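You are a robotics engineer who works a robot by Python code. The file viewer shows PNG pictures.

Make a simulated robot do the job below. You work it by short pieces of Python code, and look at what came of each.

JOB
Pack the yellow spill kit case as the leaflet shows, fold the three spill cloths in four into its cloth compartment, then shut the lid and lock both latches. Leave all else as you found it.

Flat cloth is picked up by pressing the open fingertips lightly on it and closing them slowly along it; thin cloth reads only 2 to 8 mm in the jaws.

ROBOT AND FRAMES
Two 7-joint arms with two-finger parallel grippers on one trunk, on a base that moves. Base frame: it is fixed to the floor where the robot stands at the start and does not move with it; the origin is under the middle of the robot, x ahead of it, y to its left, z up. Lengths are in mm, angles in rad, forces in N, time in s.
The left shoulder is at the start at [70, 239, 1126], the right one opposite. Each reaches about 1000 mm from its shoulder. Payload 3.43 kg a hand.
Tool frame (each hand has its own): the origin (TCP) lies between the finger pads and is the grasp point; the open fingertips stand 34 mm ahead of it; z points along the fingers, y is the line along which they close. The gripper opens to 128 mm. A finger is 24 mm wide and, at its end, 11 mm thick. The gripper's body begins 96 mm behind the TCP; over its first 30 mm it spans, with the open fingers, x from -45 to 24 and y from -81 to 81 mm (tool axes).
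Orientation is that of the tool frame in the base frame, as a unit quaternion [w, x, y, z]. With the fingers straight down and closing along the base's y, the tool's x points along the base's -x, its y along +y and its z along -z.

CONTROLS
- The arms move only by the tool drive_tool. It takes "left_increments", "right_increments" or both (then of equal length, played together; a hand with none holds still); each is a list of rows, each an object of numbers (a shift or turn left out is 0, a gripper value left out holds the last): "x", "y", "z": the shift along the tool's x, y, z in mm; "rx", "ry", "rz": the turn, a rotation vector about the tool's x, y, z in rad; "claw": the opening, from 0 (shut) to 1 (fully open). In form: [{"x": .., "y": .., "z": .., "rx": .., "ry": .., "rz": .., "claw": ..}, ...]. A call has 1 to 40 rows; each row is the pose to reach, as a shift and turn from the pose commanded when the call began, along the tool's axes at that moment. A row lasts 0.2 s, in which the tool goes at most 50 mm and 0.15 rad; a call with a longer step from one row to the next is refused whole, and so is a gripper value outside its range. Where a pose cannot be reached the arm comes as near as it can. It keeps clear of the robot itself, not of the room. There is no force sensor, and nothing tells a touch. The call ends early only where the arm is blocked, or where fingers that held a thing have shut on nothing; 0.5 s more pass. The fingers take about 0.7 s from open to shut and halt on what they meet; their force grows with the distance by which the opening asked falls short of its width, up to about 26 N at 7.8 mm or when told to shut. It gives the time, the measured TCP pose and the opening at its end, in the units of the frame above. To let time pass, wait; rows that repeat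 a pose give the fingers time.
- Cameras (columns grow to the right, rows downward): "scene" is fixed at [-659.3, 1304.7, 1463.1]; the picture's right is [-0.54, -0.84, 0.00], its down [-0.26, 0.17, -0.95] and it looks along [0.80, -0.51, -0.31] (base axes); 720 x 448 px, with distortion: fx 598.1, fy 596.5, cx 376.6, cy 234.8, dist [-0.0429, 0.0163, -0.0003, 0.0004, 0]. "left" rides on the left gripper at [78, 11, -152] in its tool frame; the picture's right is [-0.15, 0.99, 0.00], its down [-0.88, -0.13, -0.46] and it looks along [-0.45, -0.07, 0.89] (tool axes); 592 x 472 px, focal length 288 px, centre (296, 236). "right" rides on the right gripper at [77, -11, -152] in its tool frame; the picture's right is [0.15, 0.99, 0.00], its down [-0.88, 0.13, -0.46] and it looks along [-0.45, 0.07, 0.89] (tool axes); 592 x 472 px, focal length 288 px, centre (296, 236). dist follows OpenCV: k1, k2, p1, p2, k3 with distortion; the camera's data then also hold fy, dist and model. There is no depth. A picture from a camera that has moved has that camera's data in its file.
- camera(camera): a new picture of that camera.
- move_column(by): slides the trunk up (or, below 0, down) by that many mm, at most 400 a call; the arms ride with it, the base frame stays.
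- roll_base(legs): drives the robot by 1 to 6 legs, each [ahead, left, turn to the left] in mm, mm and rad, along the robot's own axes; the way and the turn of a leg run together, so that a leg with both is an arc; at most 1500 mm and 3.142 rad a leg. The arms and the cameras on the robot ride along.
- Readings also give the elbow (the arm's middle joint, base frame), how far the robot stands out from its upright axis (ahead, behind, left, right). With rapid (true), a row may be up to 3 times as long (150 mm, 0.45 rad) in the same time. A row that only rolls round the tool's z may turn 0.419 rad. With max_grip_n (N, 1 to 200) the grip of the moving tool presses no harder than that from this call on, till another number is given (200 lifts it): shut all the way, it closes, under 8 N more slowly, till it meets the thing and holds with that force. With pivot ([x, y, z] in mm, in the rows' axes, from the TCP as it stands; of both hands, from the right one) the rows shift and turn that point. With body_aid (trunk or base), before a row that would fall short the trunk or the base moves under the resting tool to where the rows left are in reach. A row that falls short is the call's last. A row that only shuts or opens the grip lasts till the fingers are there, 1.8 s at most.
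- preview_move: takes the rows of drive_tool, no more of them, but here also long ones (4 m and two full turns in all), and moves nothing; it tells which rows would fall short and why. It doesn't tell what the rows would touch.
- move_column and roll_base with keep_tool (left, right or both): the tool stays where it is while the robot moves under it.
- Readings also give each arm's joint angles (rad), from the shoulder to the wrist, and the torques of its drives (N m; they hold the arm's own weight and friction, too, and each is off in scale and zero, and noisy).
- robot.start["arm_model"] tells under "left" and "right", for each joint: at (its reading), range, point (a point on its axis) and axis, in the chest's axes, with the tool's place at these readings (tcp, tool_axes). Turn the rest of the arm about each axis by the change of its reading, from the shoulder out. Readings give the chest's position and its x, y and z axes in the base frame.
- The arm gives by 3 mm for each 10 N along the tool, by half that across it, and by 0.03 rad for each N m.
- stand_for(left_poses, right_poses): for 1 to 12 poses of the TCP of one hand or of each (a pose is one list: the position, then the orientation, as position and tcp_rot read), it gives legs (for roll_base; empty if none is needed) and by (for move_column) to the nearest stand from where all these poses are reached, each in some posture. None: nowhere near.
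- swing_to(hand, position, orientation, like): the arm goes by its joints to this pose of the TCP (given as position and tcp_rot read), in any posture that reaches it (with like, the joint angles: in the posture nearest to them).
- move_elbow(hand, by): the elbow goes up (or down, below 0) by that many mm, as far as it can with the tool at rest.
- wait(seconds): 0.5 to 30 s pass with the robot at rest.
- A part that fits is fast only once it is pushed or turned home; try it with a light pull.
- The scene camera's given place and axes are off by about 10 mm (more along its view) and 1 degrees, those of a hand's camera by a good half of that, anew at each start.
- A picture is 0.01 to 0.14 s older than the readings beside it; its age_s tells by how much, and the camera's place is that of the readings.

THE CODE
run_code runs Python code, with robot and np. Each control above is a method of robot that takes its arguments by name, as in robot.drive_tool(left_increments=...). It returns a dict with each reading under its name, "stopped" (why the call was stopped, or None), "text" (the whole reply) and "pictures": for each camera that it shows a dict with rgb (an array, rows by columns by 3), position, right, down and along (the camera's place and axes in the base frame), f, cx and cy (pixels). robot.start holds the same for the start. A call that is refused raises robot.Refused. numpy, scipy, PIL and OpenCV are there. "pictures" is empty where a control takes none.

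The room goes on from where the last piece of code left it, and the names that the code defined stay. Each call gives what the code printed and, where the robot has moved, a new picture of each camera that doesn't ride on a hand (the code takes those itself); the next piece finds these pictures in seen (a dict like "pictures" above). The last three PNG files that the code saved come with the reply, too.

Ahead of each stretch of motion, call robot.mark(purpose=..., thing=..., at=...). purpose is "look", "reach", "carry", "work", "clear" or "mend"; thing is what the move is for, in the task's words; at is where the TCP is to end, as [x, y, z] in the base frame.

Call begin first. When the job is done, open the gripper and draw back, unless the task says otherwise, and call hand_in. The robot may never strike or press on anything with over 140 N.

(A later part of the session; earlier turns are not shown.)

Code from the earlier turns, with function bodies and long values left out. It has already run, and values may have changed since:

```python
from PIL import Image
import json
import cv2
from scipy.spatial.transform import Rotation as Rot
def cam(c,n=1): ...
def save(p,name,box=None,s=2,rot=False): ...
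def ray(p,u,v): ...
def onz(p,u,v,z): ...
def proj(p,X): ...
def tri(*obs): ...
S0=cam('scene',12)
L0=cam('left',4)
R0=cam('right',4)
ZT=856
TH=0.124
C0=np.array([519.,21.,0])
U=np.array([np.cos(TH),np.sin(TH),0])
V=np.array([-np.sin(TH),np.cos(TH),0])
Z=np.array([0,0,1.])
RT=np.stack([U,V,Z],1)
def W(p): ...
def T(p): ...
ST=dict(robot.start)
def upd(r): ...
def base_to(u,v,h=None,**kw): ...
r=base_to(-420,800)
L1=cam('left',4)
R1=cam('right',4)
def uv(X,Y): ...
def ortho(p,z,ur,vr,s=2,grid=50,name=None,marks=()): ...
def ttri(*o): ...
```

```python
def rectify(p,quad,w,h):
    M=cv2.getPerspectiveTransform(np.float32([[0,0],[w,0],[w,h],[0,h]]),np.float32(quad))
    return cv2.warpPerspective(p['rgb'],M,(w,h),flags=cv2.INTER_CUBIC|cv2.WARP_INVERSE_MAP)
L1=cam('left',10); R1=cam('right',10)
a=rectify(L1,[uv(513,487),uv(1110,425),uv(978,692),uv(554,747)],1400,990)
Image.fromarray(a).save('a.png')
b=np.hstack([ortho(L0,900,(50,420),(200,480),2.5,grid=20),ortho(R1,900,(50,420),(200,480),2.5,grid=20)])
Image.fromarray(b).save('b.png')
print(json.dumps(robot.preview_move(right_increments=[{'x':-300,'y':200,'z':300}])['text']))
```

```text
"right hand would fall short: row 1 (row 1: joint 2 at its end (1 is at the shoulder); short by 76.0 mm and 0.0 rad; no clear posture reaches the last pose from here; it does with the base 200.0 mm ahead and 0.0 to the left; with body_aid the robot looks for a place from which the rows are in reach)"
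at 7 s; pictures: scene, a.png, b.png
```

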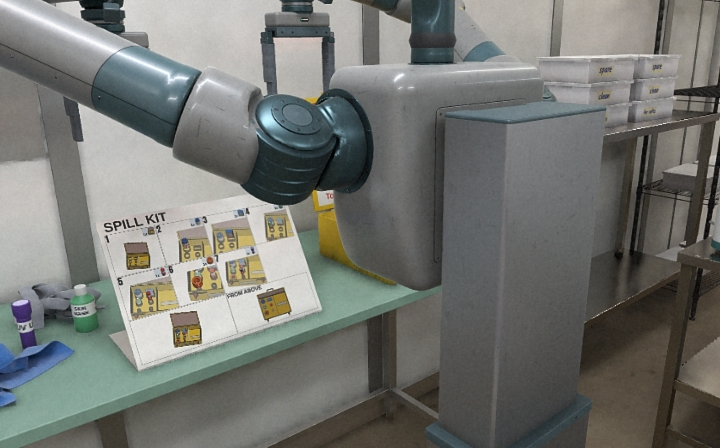

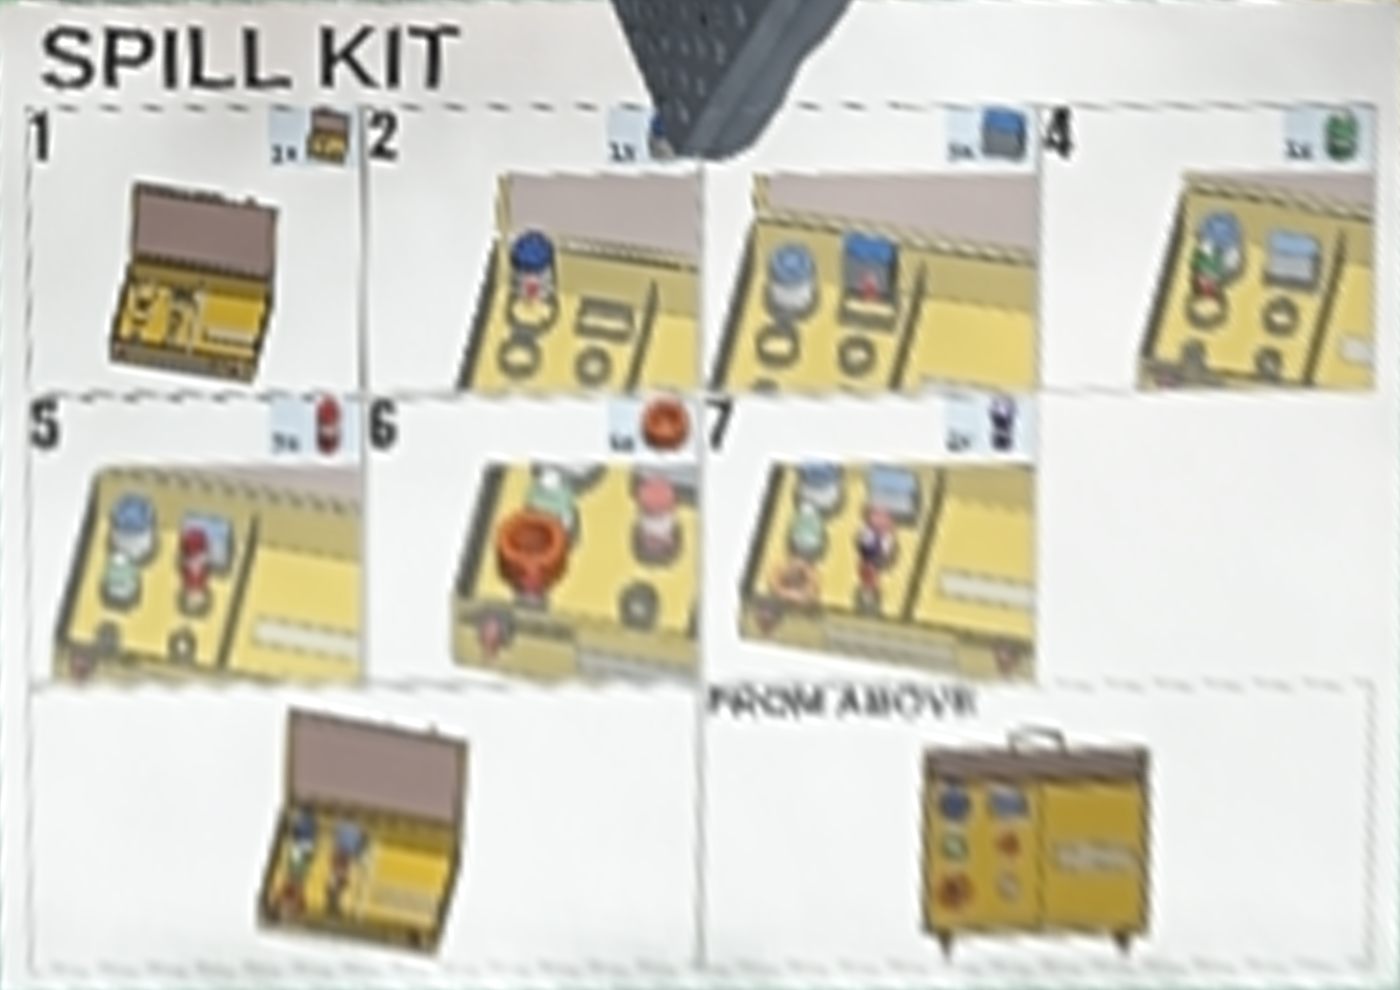

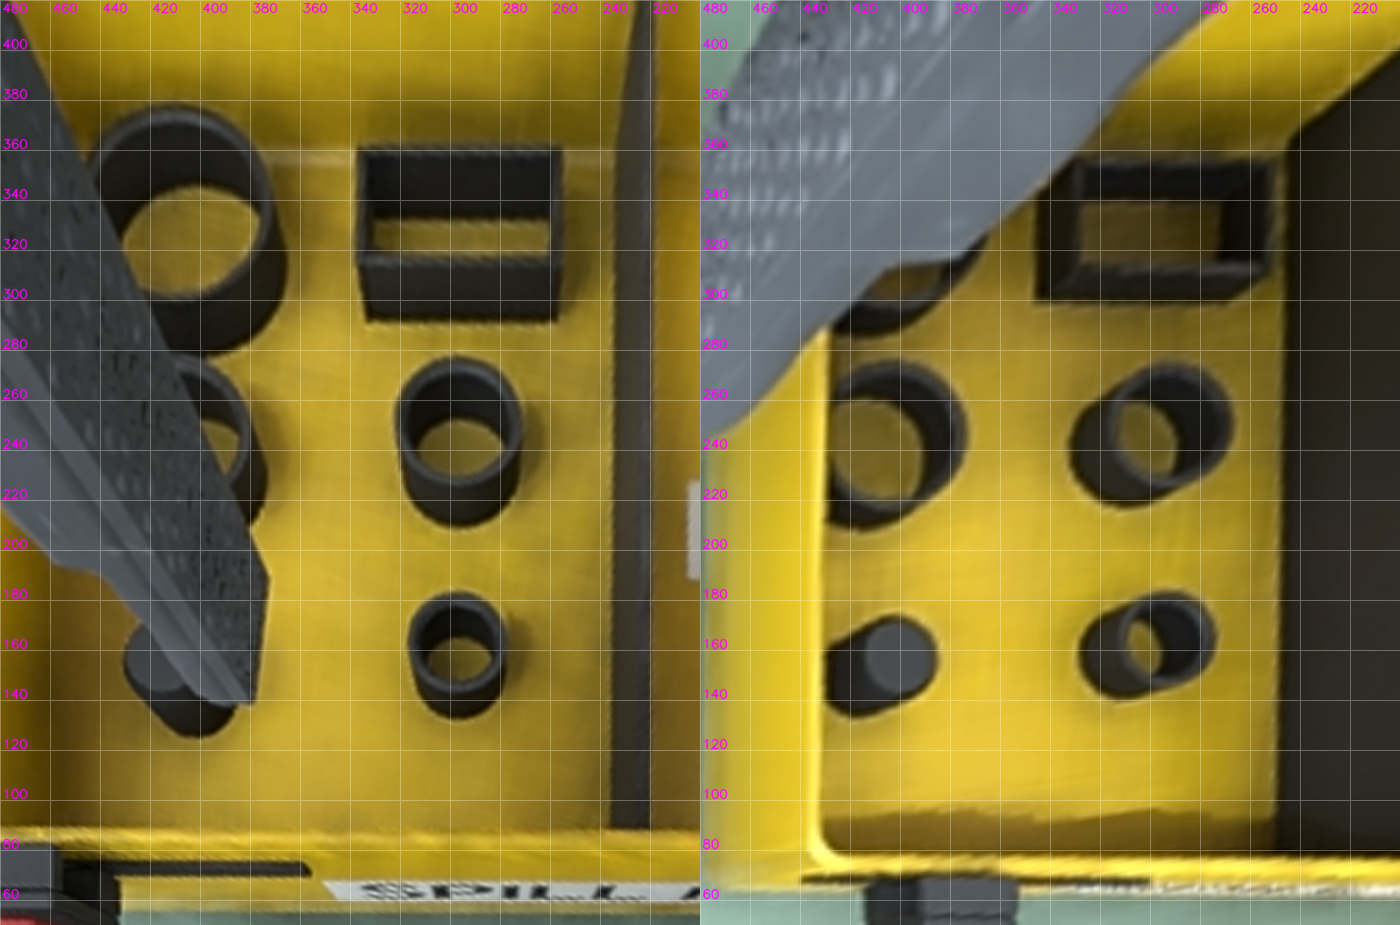

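```python
def qR(q): return Rot.from_quat([q[1],q[2],q[3],q[0]]).as_matrix()
def Rq(R):
    x,y,z,w=Rot.from_matrix(R).as_quat(); return [float(w),float(x),float(y),float(z)]
def pose(h): return np.array(ST[h+'_position'],float), qR(ST[h+'_tcp_rot'])
def camM(p): return np.stack([p['right'],p['down'],p['along']],1)
NOM={}
for h,p in (('left',L1),('right',R1)):
    t,R=pose(h); NOM[h]=(R.T@(p['position']-t),R.T@camM(p)); print(h,NOM[h][0].round(2).tolist(),NOM[h][1].T.round(4).tolist())
for h,p in (('left',L0),('right',R0)):
    t=np.array(robot.start[h+'_position']);R=qR(robot.start[h+'_tcp_rot']); print(h,(R.T@(p['position']-t)).round(2).tolist(),(R.T@camM(p)).T.round(4).tolist())
def toolcam(h,p):
    q=dict(p); q['position']=NOM[h][0]; q['right'],q['down'],q['along']=NOM[h][1].T; return q
out=[]
for h,p in (('left',L0),('right',R0),('left',L1),('right',R1)):
    q=toolcam(h,p); row=[]
    for sy in(-1,1):
        pts=np.array([[12,64*sy,34],[-12,64*sy,34],[12,75*sy,34],[12,64*sy,0],[-12,64*sy,0]])
        w=proj(q,pts); c=w[:2].mean(0).astype(int); x0,y0=c[0]-35,c[1]-35
        a=cv2.resize(p['rgb'][y0:y0+70,x0:x0+70],None,fx=5,fy=5,interpolation=cv2.INTER_CUBIC)
        for k in w: cv2.circle(a,(int((k[0]-x0+.5)*5),int((k[1]-y0+.5)*5)),2,(255,0,0),-1)
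        cv2.putText(a,f'{h} {x0},{y0}',(2,12),0,.5,(255,0,255),1); row.append(a)
    out.append(np.hstack(row))
Image.fromarray(np.vstack([np.hstack(out[:2]),np.hstack(out[2:])])).save('a.png')
```

```text
left [78.22, 11.78, -153.26] [[-0.146, 0.9893, -0.0009], [-0.8797, -0.1301, -0.4574], [-0.4526, -0.066, 0.8893]]
right [76.2, -11.94, -152.15] [[0.1464, 0.9892, 0.0003], [-0.8796, 0.1303, -0.4574], [-0.4524, 0.0667, 0.8893]]
left [78.08, 11.75, -153.37] [[-0.1474, 0.9891, -0.0007], [-0.8795, -0.1315, -0.4573], [-0.4524, -0.0668, 0.8893]]
right [76.08, -11.75, -152.3] [[0.1468, 0.9892, 0.0004], [-0.8802, 0.1309, -0.4561], [-0.4513, 0.0666, 0.8899]]
at 7 s; pictures: a.png
```

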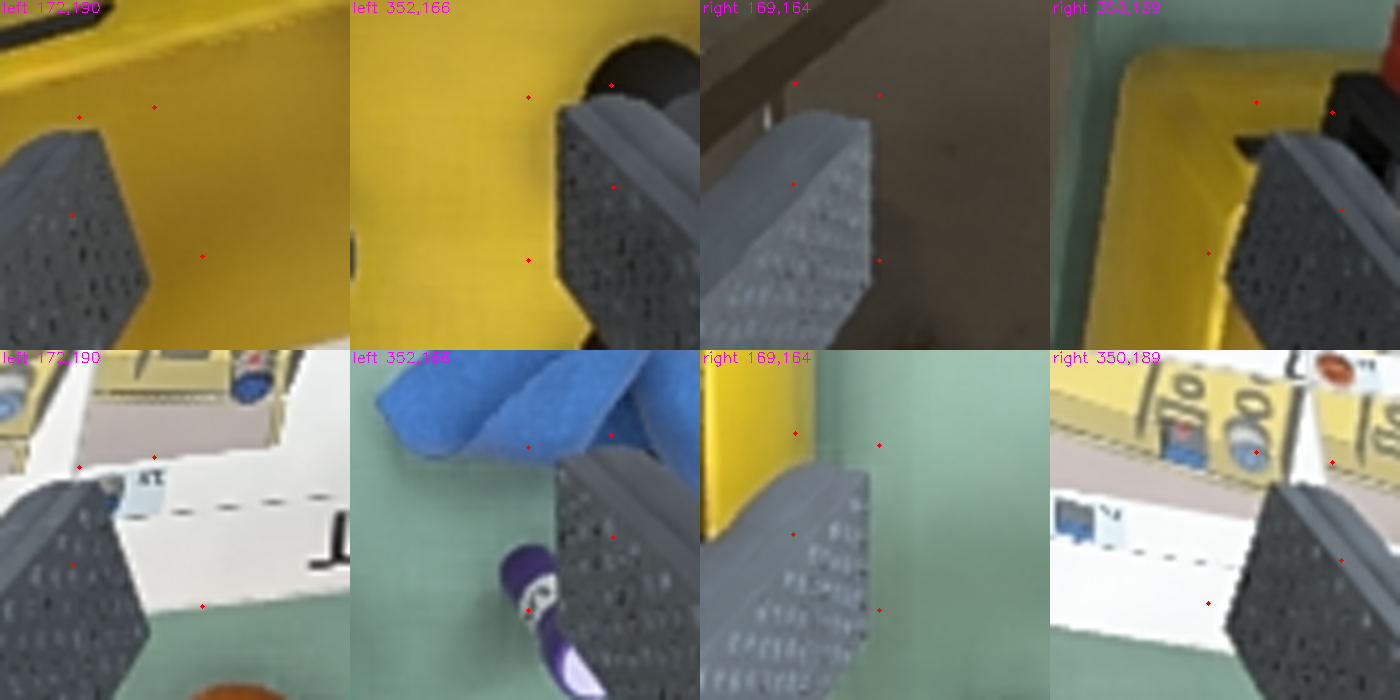

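```python
from scipy.optimize import least_squares
AM=robot.start['arm_model']
def fk(h,q,full=False):
    m=AM[h]; R=np.eye(3); t=np.zeros(3); pts=[]
    for i in range(7):
        p=np.array(m['point'][i]); a=np.array(m['axis'][i]); a=a/np.linalg.norm(a)
        pts.append(R@p+t)
        Ri=Rot.from_rotvec(a*(q[i]-m['at'][i])).as_matrix()
        t=t+R@(p-Ri@p); R=R@Ri
    P=R@np.array(m['tcp'])+t; RR=R@np.array(m['tool_axes']).T
    return (P,RR,pts) if full else (P,RR)
def Rz(a): return Rot.from_rotvec([0,0,a]).as_matrix()
def Ry(a): return Rot.from_rotvec([0,a,0]).as_matrix()
def Rx(a): return Rot.from_rotvec([a,0,0]).as_matrix()
DOWN=np.diag([-1.,1,-1])
def ori(yaw=0,pitch=0,roll=0):
    "table-frame tool orientation; pitch>0: fingers lean forward (away from camera side); roll>0: fingers lean to +y"
    return Rz(yaw)@Ry(-pitch)@Rx(roll)@DOWN
def ik(h,p,R,base,q0=None):
    "p,R table frame; base=(u,v,chest z,heading rel. table)"
    Rb=Rz(base[3] if len(base)>3 else 0); pc=Rb.T@(np.array(p)-np.array([base[0],base[1],base[2]]))-[6,0,0]; Rc=Rb.T@R
    rg=np.array(AM[h]['range']); q0=np.array(AM[h]['at'] if q0 is None else q0); mid=rg.mean(1); hw=(rg[:,1]-rg[:,0])/2
    def f(q):
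        P,RR=fk(h,q); return np.r_[P-pc,300*Rot.from_matrix(Rc.T@RR).as_rotvec(),0.5*(q-q0),2*((q-mid)/hw)**5]
    s=least_squares(f,np.clip(q0,rg[:,0]+.04,rg[:,1]-.04),bounds=(rg[:,0]+.03,rg[:,1]-.03),max_nfev=60)
    P,RR,pts=fk(h,s.x,True)
    el=Rb@(pts[3]+[6,0,0])+np.array(base[:3])
    return s.x,round(float(np.linalg.norm(s.fun[:6])),1),round(float(np.minimum(s.x-rg[:,0],rg[:,1]-s.x).min()),2),el.round()
tg=dict(gran=((441,938,950),ori()),granUp=((400,850,1130),ori()),tape=((427,823,900),ori()),bags=((385,670,940),ori()),glove=((415,570,930),ori(-.25)),hG=((337,405,950),ori()),hGl=((337,297,940),ori()),hT=((160,297,950),ori()),hTup=((160,297,1120),ori()))
np.set_printoptions(precision=2,suppress=True,linewidth=170)
for b in [(-270,850,1200),(-260,930,1200),(-230,900,1200)]:
    print(b)
    for n,(p,R) in tg.items(): print('  ',n,*ik('right',p,R,b))
```

```text
(-270, 850, 1200)
   gran [ 1.61 -0.09 -1.73  0.9  -1.44  1.47 -2.17] 0.0 0.31 [ 225.  679. 1214.]
   granUp [ 1.97  0.15 -1.81  1.22 -1.14  1.55 -2.12] 0.0 0.46 [ 199.  578. 1360.]
   tape [ 1.56  0.2  -1.75  1.23 -1.51  1.4  -2.11] 0.0 0.6 [ 228.  556. 1192.]
   bags [ 1.65  0.57 -1.77  1.59 -1.5   1.42 -2.14] 0.0 0.59 [ 179.  406. 1225.]
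   glove [ 1.62  0.69 -1.76  1.46 -1.51  1.42 -2.12] 0.0 0.58 [ 152.  362. 1213.]
   hG [ 1.66  1.06 -1.75  1.64 -1.53  1.48 -2.57] 0.0 0.43 [  37.  251. 1217.]
   hGl [ 1.62  1.15 -1.71  1.44 -1.54  1.48 -2.85] 0.0 0.15 [   6.  232. 1206.]
   hT [ 1.55  1.55 -1.6   2.   -1.59  1.53 -2.7 ] 0.0 0.3 [-158.  182. 1199.]
   hTup [ 2.22  1.48 -1.83  1.91 -1.38  1.91 -2.68] 0.0 0.09 [-136.  186. 1237.]
(-260, 930, 1200)
   gran [ 1.64  0.12 -1.76  1.16 -1.43  1.44 -2.12] 0.0 0.52 [ 240.  669. 1226.]
   granUp [ 1.99  0.33 -1.82  1.39 -1.16  1.54 -2.14] 0.0 0.46 [ 194.  581. 1362.]
   tape [ 1.57  0.38 -1.76  1.39 -1.54  1.39 -2.14] 0.0 0.62 [ 221.  561. 1195.]
   bags [ 1.65  0.73 -1.76  1.64 -1.52  1.43 -2.24] 0.0 0.58 [ 152.  429. 1222.]
   glove [ 1.62  0.82 -1.75  1.46 -1.52  1.43 -2.26] 0.0 0.57 [ 127.  398. 1210.]
   hG [ 1.65  1.16 -1.73  1.54 -1.54  1.49 -2.76] 0.0 0.24 [  13.  311. 1212.]
   hGl [ 1.6   1.21 -1.68  1.34 -1.57  1.48 -2.97] 16.8 0.03 [  -7.  300. 1202.]
   hT [ 1.48  1.62 -1.53  1.82 -1.58  1.53 -2.94] 0.0 0.07 [-176.  260. 1200.]
   hTup [ 2.14  1.54 -1.72  1.74 -1.48  1.98 -2.92] 0.0 0.03 [-148.  262. 1220.]
(-230, 900, 1200)
   gran [ 1.65  0.1  -1.76  1.25 -1.43  1.43 -2.01] 0.0 0.5 [ 270.  650. 1230.]
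   granUp [ 2.    0.3  -1.81  1.48 -1.15  1.52 -2.03] 0.0 0.49 [ 224.  561. 1370.]
   tape [ 1.57  0.36 -1.76  1.48 -1.55  1.38 -2.02] 0.0 0.62 [ 254.  539. 1198.]
   bags [ 1.65  0.72 -1.77  1.75 -1.53  1.42 -2.12] 0.0 0.58 [ 184.  402. 1224.]
   glove [ 1.63  0.84 -1.76  1.61 -1.54  1.43 -2.13] 0.0 0.58 [ 152.  363. 1213.]
   hG [ 1.66  1.2  -1.74  1.7  -1.55  1.49 -2.64] 0.0 0.36 [  27.  272. 1212.]
   hGl [ 1.61  1.26 -1.7   1.47 -1.55  1.49 -2.94] 0.0 0.06 [   2.  261. 1203.]
   hT [ 1.42  1.68 -1.48  1.97 -1.58  1.51 -2.85] 0.0 0.16 [-171.  230. 1205.]
   hTup [ 0.4   1.83 -0.22  1.89 -1.28  1.68 -2.89] 0.0 0.11 [-171.  244. 1308.]
at 7 s; pictures: none, as the robot has not moved
```

```python
VIEWS={}
def snap(h,name,n=4):
    p=cam(h,n); p['hand']=h
    M=camM(p); Rt=M@NOM[h][1].T; u_,_,vt=np.linalg.svd(Rt); Rt=u_@vt
    p['tR']=Rt; p['tp']=p['position']-Rt@NOM[h][0]; p['gap']=ST[h+'_finger_gap']
    VIEWS[name]=p; return p
def reg(p,h,name):
    p['hand']=h; M=camM(p); Rt=M@NOM[h][1].T; u_,_,vt=np.linalg.svd(Rt); Rt=u_@vt
    p['tR']=Rt; p['tp']=p['position']-Rt@NOM[h][0]; p['gap']=128; VIEWS[name]=p
for p,h,n in((L0,'left','L0'),(R0,'right','R0'),(L1,'left','L1'),(R1,'right','R1')): reg(p,h,n)
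robot.mark(purpose='reach',thing='granules',at=W([441,938,950]).tolist())
r=base_to(-270,840,0.121)
r=upd(robot.move_column(by=-75))
print(r['text'])
L2=snap('left','L2'); R2=snap('right','R2')
save(L2,'l.png',rot=True); save(R2,'r.png',rot=True)
```

```text
base [-269.44  837.86    0.  ] 0.121
clock: 11.1
left_position: [656.3, 1172.8, 1255.5]
left_tcp_rot: [-0.001, -0.062, 0.998, -0.002]
left_finger_gap: 128.0
left_joint angles: [2.241, 0.831, -1.85, 1.789, -1.093, 1.696, -2.215]
left_joint torques: [28.92, -9.04, 13.84, -1.67, 0.08, -0.27, 0.19]
left_elbow: [400.0, 1390.0, 1436.0]
right_position: [668.6, 802.5, 1292.2]
right_tcp_rot: [-0.001, -0.061, 0.998, -0.001]
right_finger_gap: 128.0
right_joint angles: [2.058, 0.449, -1.456, 1.751, -1.072, 1.796, -1.756]
right_joint torques: [24.16, -0.38, 8.43, -2.97, -0.04, -0.27, -0.13]
right_elbow: [614.0, 479.0, 1440.0]
trunk travel left (down, up): [-730.0, 210.0]
robot x, y, heading: [147.9, 819.1, 0.121]
stands out: [600.0, 300.0, 620.0, 460.0]
chest position: [151.9, 822.1, 1249.3]
chest axes: [[0.9925, 0.1218, -0.0039], [-0.1218, 0.9926, -0.0008], [0.0038, 0.0012, 1.0]]
at 11 s; pictures: scene, l.png, r.png
```

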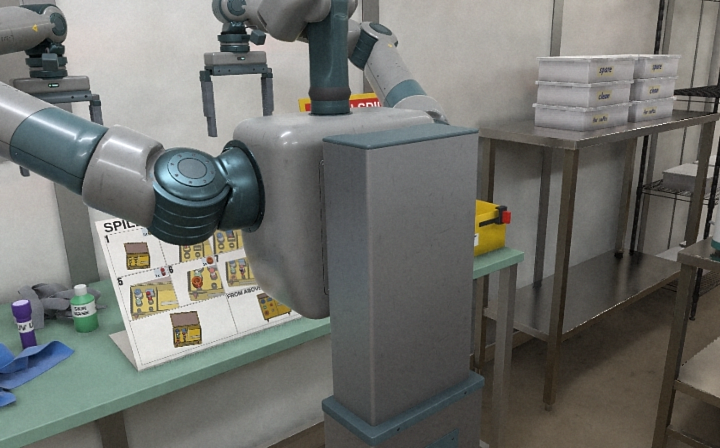

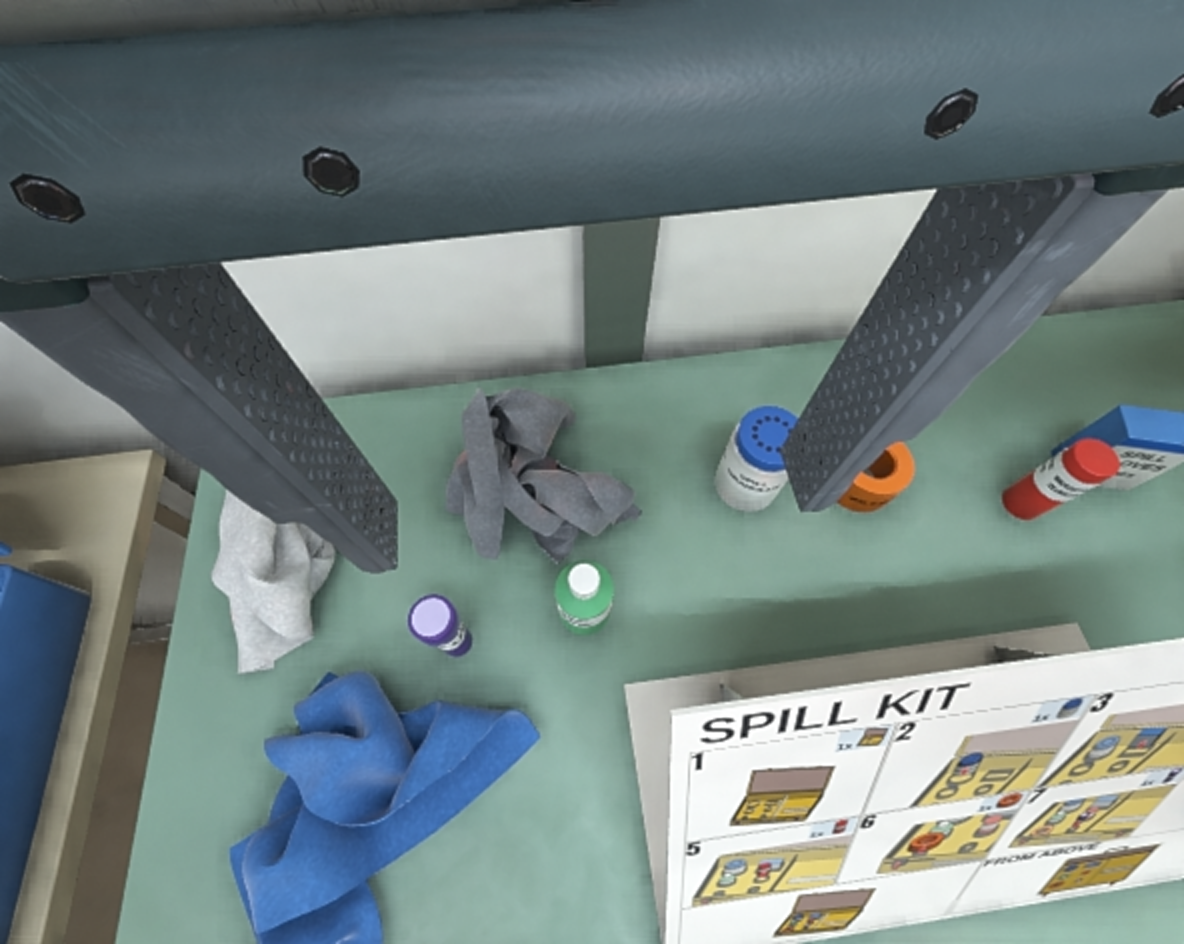

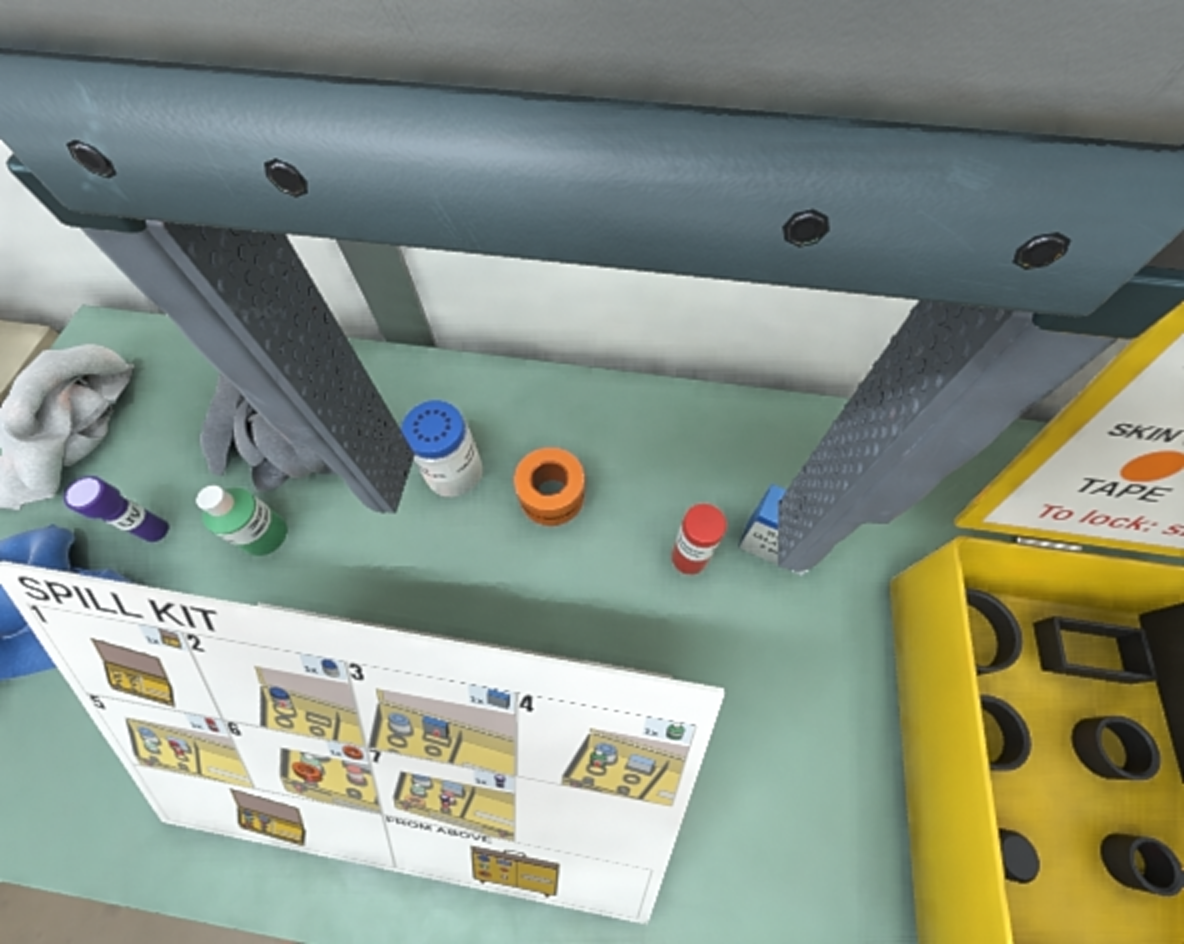

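```python
from scipy.spatial.transform import Slerp
def tpose(h):
    p,R=pose(h); return T(p),RT.T@R
def _rows(plans,step=45,ang=0.13,blend=0.35,ease=True):
    "plans: hand -> list of (p,R,gap[,step]) in table frame; equal length"
    K=len(next(iter(plans.values()))); full={}
    for h,wps in plans.items():
        p,R=tpose(h); L=[(p,R,None,None)]
        for w in wps:
            w=list(w)+[None]*(4-len(w))
            L.append((L[-1][0] if w[0] is None else np.array(w[0],float),L[-1][1] if w[1] is None else w[1],w[2],w[3]))
        full[h]=L
    dur=[]
    for k in range(K):
        d=0.5
        for h,L in full.items():
            st=L[k+1][3] or step
            d=max(d,np.linalg.norm(L[k+1][0]-L[k][0])/st,np.linalg.norm(Rot.from_matrix(L[k][1].T@L[k+1][1]).as_rotvec())/ang)
        dur.append(d)
    ts=np.r_[0,np.cumsum(dur)]; tot=ts[-1]
    if ease and tot>2:
        n=int(np.ceil(tot+1)); w=np.ones(n); w[0]=.55; w[-1]=.45
    else:
        n=int(np.ceil(tot)); w=np.ones(n)
    s=np.cumsum(w)/w.sum()*tot
    out={}
    for h,L in full.items():
        Ps=np.array([l[0] for l in L]); sl=Slerp(ts,Rot.from_matrix([l[1] for l in L]))
        lin=lambda t:np.array([np.interp(t,ts,Ps[:,i]) for i in range(3)])
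        g=[ST[h+'_finger_gap']]; given=[False]
        for l in L[1:]:
            g.append(g[-1] if l[2] is None else l[2]); given.append(l[2] is not None)
        seq=[]
        for t in s:
            t=min(t,tot); p=lin(t)
            for k in range(1,K):
                b=min(blend*dur[k-1],blend*dur[k],2.5)
                if b>0 and abs(t-ts[k])<b:
                    x=(t-ts[k]+b)/(2*b); p=(1-x)**2*lin(ts[k]-b)+2*x*(1-x)*Ps[k]+x*x*lin(ts[k]+b)
            k=min(max(int(np.searchsorted(ts,t-1e-9)),1),K)
            gap=np.interp(t,ts,g) if any(given[:k+1]) else None
            seq.append((p,sl(t).as_matrix(),gap))
        out[h]=seq
    return out
def _inc(h,seq):
    p0,R0_=tpose(h); rows=[]
    for p,R,g in seq:
        d=R0_.T@(p-p0); rv=Rot.from_matrix(R0_.T@R).as_rotvec()
        r=dict(x=d[0],y=d[1],z=d[2],rx=rv[0],ry=rv[1],rz=rv[2])
        if g is not None: r['claw']=min(max(g/128,0),1)
        rows.append({k:round(float(v),4) for k,v in r.items()})
    return rows
def show():
    for h in('left','right'):
        p,R=tpose(h); print(h,p.round(1),'z',R[:,2].round(3),'y',R[:,1].round(3),'gap',ST[h+'_finger_gap'],'q',np.round(ST[h+'_joint angles'],2),'elb',T(ST[h+'_elbow']).round())
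def play(seqs,dry=False,check=True,**kw):
    n=len(next(iter(seqs.values()))); r=None
    for i in range(0,n,40):
        a={h+'_increments':_inc(h,s[i:i+40]) for h,s in seqs.items()}
        if dry or check:
            t=robot.preview_move(**a)['text']
            if dry: print(n,'rows:',t); return t
            if 'short' in t and 'would fall short' in t: print('NOT MOVED:',t); raise RuntimeError('unreachable')
        r=upd(robot.drive_tool(**a,**kw))
        if r['stopped']: show(); raise RuntimeError('stopped')
    return r
def go(left=None,right=None,step=45,ang=.13,blend=.35,dry=False,ease=True,quiet=False,check=True,**kw):
    plans={h:w for h,w in(('left',left),('right',right)) if w}
    r=play(_rows(plans,step,ang,blend,ease),dry,check,**kw)
    if not dry and not quiet: show()
    return r
def grip(left=None,right=None,**kw):
    a={h+'_increments':[{'claw':g/128}] for h,g in(('left',left),('right',right)) if g is not None}
    r=upd(robot.drive_tool(**a,**kw)); print('gaps',ST['left_finger_gap'],ST['right_finger_gap']); return r
def mark(purpose,thing,p): robot.mark(purpose=purpose,thing=thing,at=[float(x) for x in W(p).round()])
mark('reach','granules',(441,938,955))
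go(left=[((300,1250,1200),ori())],right=[((410,900,1230),ori())],dry=True)
go(left=[((295,1230,1230),ori()),((300,1260,1170),ori())],right=[((390,890,1240),ori()),((435,935,1070),ori())])
L3=snap('left','L3'); R3=snap('right','R3')
save(L3,'l.png',rot=True); save(R3,'r.png',rot=True)
```

```text
7 rows: every row is in reach
left [ 299.5 1259.6 1171.2] z [ 0. -0. -1.] y [-0.  1. -0.] gap 128.0 q [ 2.13  1.05 -1.92  1.74 -1.29  1.67 -2.49] elb [  10. 1436. 1368.]
right [ 434.1  934.6 1070.5] z [-0. -0. -1.] y [ 0.  1. -0.] gap 128.0 q [ 1.73 -0.08 -1.71  0.93 -1.35  1.54 -2.14] elb [ 219.  667. 1313.]
at 14 s; pictures: scene, l.png, r.png
```

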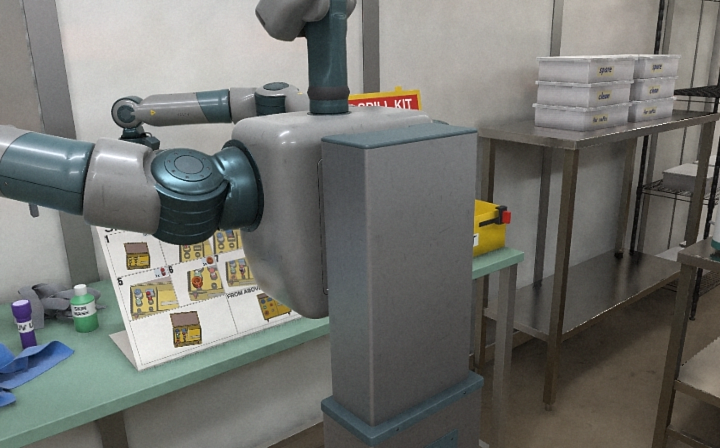

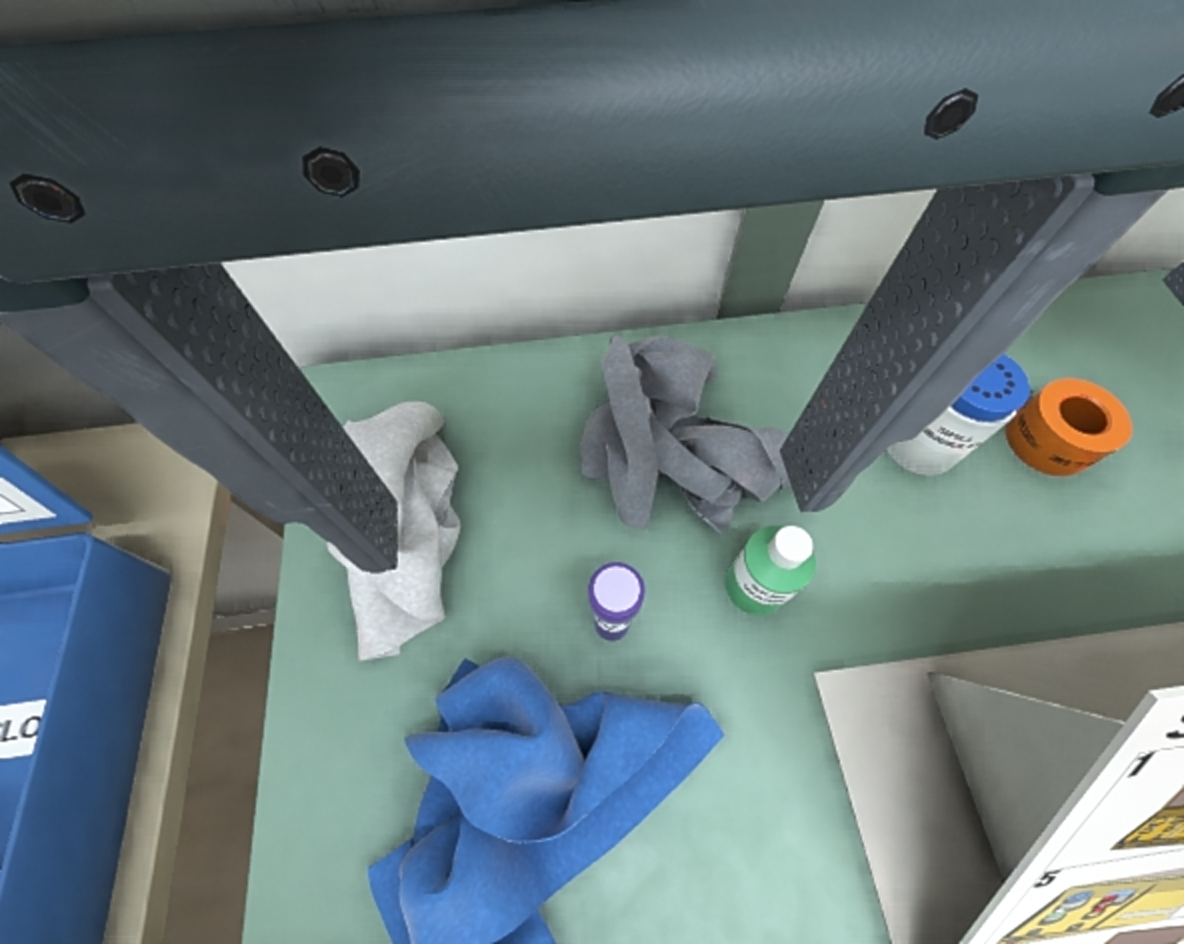

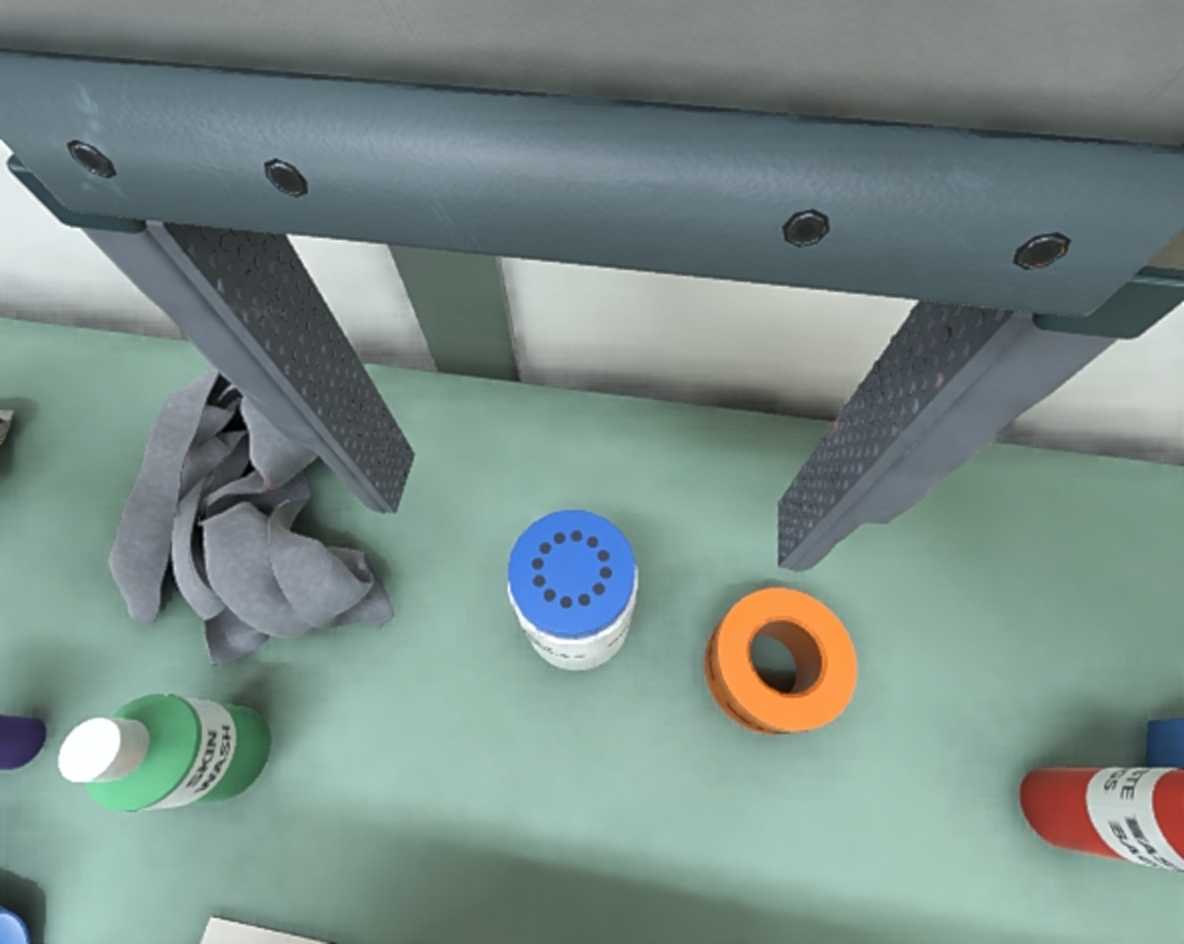

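```python
OBS={
'gran':dict(L1=(658.5,357),R1=(432,345),R2=(433,425),R3=(572,569)),
'tape':dict(L1=(750,384),R1=(527,391),R2=(550,477),R3=(786,657),L3=(1084,414)),
'wash':dict(L1=(499,460),L2=(584,579),L3=(793,545),R2=(210,498),R3=(89,749)),
'torch':dict(L2=(431,617),L3=(616,588),R2=(84,493),R1=(156,392)),
'bags':dict(R1=(645,419),R2=(705,522),L2=(1095,458)),
'lTL':dict(L1=(513,487),R1=(121,404),L2=(671,711),L3=(1151,690)),
'lTR':dict(L1=(1110,425),R1=(626,479),R2=(723,688)),
'lBL':dict(L1=(554,747),R1=(219,644),R2=(165,822)),
'lBR':dict(L1=(978,692),R1=(594,716),R2=(647,923)),
'lbase':dict(L2=(625,685),L3=(815,673),R3=(213,918)),
'blueC':dict(L1=(468,592),L2=(539,735),L3=(723,735)),
'blueC2':dict(L1=(254,591),L2=(265,745),L3=(406,738)),
'whiteC':dict(L1=(234,543),L2=(240,672),L3=(360,659),R1=(74,416)),
'greyC':dict(L2=(558,562),L3=(721,532),R3=(214,665)),
'hTorch':dict(R1=(978,676),R2=(1157,867)),
'hBag':dict(R1=(968,595),R2=(1123,750)),
'tcorner':{},
}
OB={k:{n:uv(*xy) for n,xy in d.items()} for k,d in OBS.items()}
OB['hTorch']['L0']=(338.5,216); OB['hBag']['L0']=(349.5,265.5); OB['tcorner']=dict(L0=(108.3,156),R0=(361,156.5))
def gmask(h):
    m=np.full((472,592),255,np.uint8)
    polys={'left':[[(0,0),(1184,0),(1184,215),(900,470),(815,525),(775,500),(775,440),(920,200),(240,275),(410,495),(405,585),(350,580),(0,340)]],
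           'right':[[(0,0),(1184,0),(1184,340),(900,535),(800,585),(768,570),(768,495),(895,310),(310,250),(425,450),(400,525),(360,515),(0,200)]]}[h]
    for P_ in polys: cv2.fillPoly(m,[np.int32([uv(*q) for q in P_])],0)
    return m
sift=cv2.SIFT_create(contrastThreshold=0.02)
def feats(p):
    if 'kp' not in p:
        g=cv2.resize(cv2.cvtColor(p['rgb'],cv2.COLOR_RGB2GRAY),None,fx=2,fy=2,interpolation=cv2.INTER_CUBIC)
        k,d=sift.detectAndCompute(g,cv2.resize(gmask(p['hand']),None,fx=2,fy=2))
        p['kp']=np.array([(np.array(q.pt)-.25+.5)/2-.5 for q in k]); p['de']=d
    return p['kp'],p['de']
def match(a,b,tol=8):
    (ka,da),(kb,db)=feats(VIEWS[a]),feats(VIEWS[b]); out=[]
    for m,n in cv2.BFMatcher().knnMatch(da,db,k=2):
        if m.distance<.72*n.distance:
            X,e=tri((VIEWS[a],*ka[m.queryIdx]),(VIEWS[b],*kb[m.trainIdx]))
            if max(e)<tol and 780<X[2]<1350: out.append({a:tuple(ka[m.queryIdx]),b:tuple(kb[m.trainIdx])})
    return out
names=list(VIEWS); MT=[]
for i,a in enumerate(names):
    for b in names[i+1:]:
        m=match(a,b)
        if len(m)>=4: MT+=m; print(a,b,len(m),end='; ')
FING={'left':[((1,-1),(190.9,215.5)),((-1,-1),(201.5,246.5)),((1,1),(392.7,187.1)),((-1,1),(392.7,221.1))],
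      'right':[((1,-1),(202.3,187.5)),((-1,-1),(202.7,219.7)),((1,1),(394.3,215.1)),((-1,1),(384.7,244.5))]}
SCR={'left':[(1,1,uv(48,198)),(0,1,uv(331,172)),(0,-1,uv(951,113))],'right':[(1,1,uv(91,159)),(0,1,uv(286,177)),(0,-1,uv(806,228)),(1,-1,uv(1042,251))]}
CAL={'left':np.zeros(6),'right':np.zeros(6)}
def camtool(h,c): return NOM[h][0]+c[:3], NOM[h][1]@Rot.from_rotvec(c[3:]/1000).as_matrix()
def fix(p,cal=None):
    h=p['hand']; t,M=camtool(h,(cal or CAL)[h]); q=dict(p); q['position']=p['tp']+p['tR']@t; q['right'],q['down'],q['along']=(p['tR']@M).T; return q
def pj(t,M,X):
    c=(np.atleast_2d(X)-t)@M; return 287.8*c[:,:2]/c[:,2:]+[295.5,235.5]
def calibrate(tracks,wts,show_=True):
    vn=sorted({n for t in tracks for n in t}); vi={n:i for i,n in enumerate(vn)}
    ti=np.array([i for i,t in enumerate(tracks) for n in t]); vv=np.array([vi[n] for t in tracks for n in t]); px=np.array([t[n] for t in tracks for n in t]); w=np.array(wts)[ti]
    def f(x,ret=False):
        cal={'left':x[:6],'right':x[6:12]}; cs=[fix(VIEWS[n],cal) for n in vn]
        O=np.array([c['position'] for c in cs])[vv]; M=np.array([camM(c) for c in cs])[vv]
        d=np.einsum('nij,nj->ni',M,np.c_[(px-[295.5,235.5])/287.8,np.ones(len(px))]); d/=np.linalg.norm(d,axis=1)[:,None]
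        Pm=np.eye(3)-d[:,:,None]*d[:,None,:]; A=np.zeros((len(tracks),3,3)); b=np.zeros((len(tracks),3))
        np.add.at(A,ti,Pm); np.add.at(b,ti,np.einsum('nij,nj->ni',Pm,O)); X=np.linalg.solve(A,b[...,None])[...,0]
        c=np.einsum('ni,nij->nj',X[ti]-O,M); e=287.8*c[:,:2]/c[:,2:]+[295.5,235.5]-px
        r=[(e*w[:,None]).ravel()]; zt,hw,xs,y0,y1,zs=x[12:18]; fe=[]
        for h in cal:
            t,Mc=camtool(h,cal[h])
            for (sx,sy),q in FING[h]: fe.append((pj(t,Mc,[sx*hw,sy*64,zt])[0]-q)*2)
            for k,sy,q in SCR[h]: fe.append((pj(t,Mc,[xs,sy*(y0,y1)[k],zs])[0]-q)*1)
            r.append(cal[h]/[5,5,8,10,10,10]*.7)
        r+=fe; r.append([(zt-33)/2,(hw-12)/1,(xs-24)/3])
        if ret: return X,e,np.array(fe)
        return np.concatenate(r)
    s=least_squares(f,np.r_[CAL['left'],CAL['right'],33,12,24,35,65,-110],loss='soft_l1',f_scale=.7)
    X,e,fe=f(s.x,True); sd=np.sqrt(np.diag(np.linalg.inv(s.jac.T@s.jac)))*.6
    print('\nL',s.x[:6],'R',s.x[6:12],'geo',s.x[12:],'\nsd',sd,'med err',np.median(np.abs(e)).round(2),'finger',np.abs(fe).max(1))
    CAL['left']=s.x[:6]; CAL['right']=s.x[6:12]
    return X,e,ti
for p in VIEWS.values(): p['cx']=295.5; p['cy']=235.5
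keys=list(OB); X,e,ti=calibrate([OB[k] for k in keys]+MT,[1.2]*len(keys)+[.8]*len(MT))
for i,k in enumerate(keys): print(k,T(X[i]).round(1),np.abs(e[ti==i]).max().round(1))
```

```text
L0 R1 11; L1 R1 33; L1 L2 99; L1 R2 26; L1 L3 33; R1 L2 13; R1 R2 303; R1 L3 5; L2 R2 34; L2 L3 57; L2 R3 6; R2 L3 23; R2 R3 8; 
L [-5.65  1.6  15.53  7.17 -3.58  0.65] R [-0.13 -2.58  5.2   5.52  6.98 -0.75] geo [  32.69   11.48   22.2    29.39   53.49 -103.66] 
sd [0.19 0.16 1.25 0.84 0.72 0.58 0.2  0.15 1.25 0.79 0.52 0.49 1.23 0.08 0.49 0.28 0.48 1.29] med err 0.12 finger [0.17 0.22 0.24 0.06 0.59 0.37 0.43 1.35 0.48 0.56 0.46 0.67 0.5  0.42 0.55]
gran [436.7 941.9 958. ] 0.9
tape [423.  827.1 903.5] 1.1
wash [ 332.  1124.8  957.2] 1.0
torch [ 320.3 1242.3  957.1] 0.5
bags [372.8 672.7 957.2] 0.6
lTL [ 220.3 1100.1 1120.4] 1.4
lTR [ 211.5  681.8 1123.6] 1.2
lBL [  69.4 1103.7  861.4] 0.4
lBR [ 60.8 683.8 863.9] 0.8
lbase [ 260.8 1099.1  860.3] 0.7
blueC [ 230.8 1177.7  862.4] 0.8
blueC2 [ 258.4 1395.4  877.1] 1.7
whiteC [ 321.8 1433.2  859.2] 0.4
greyC [ 375.3 1143.6  873.3] 0.3
hTorch [160.  298.1 892.9] 2.2
hBag [244.8 298.1 891.2] 1.0
tcorner [ -0.7   2.2 851. ] 0.7
at 14 s; pictures: none, as the robot has not moved
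```

```python
def F(n): return fix(VIEWS[n])
def pt(**o): 
    X,e=tri(*[(F(n),*uv(*q)) for n,q in o.items()]); return T(X).round(1),e
def pz(n,X,Y,z): return T(onz(F(n),*uv(X,Y),z)).round(1)
def rot0(u,v): return ((591.25-u)*2,(471.25-v)*2)
print('rim FL',pt(L0=rot0(515,117),R1=(846,746)))
print('rim BL',pt(L1=(1108,336),R2=(953,537)))
print('bottom BL',pt(L1=(1035,405),R2=(892,580)))
a=np.hstack([ortho(F(n),893,(60,400),(200,480),1.7,grid=20) for n in('L0','R1','R2')])
b=np.hstack([ortho(F(n),980,(30,420),(200,480),1.7,grid=20) for n in('L0','R1','R2')])
Image.fromarray(np.vstack([a,b])).save('a.png')
Image.fromarray(np.hstack([ortho(F('R3'),958,(380,490),(890,1000),6,grid=10),ortho(F('R3'),903.5,(370,480),(775,885),6,grid=10)])).save('b.png')
```

```text
rim FL (array([ 65.5, 470.7, 981.8]), [1.4, 1.4])
rim BL (array([373.5, 476.6, 993.6]), [1.2, 1.2])
bottom BL (array([372.4, 467.2, 866.5]), [4.3, 4.3])
at 14 s; pictures: a.png, b.png
```

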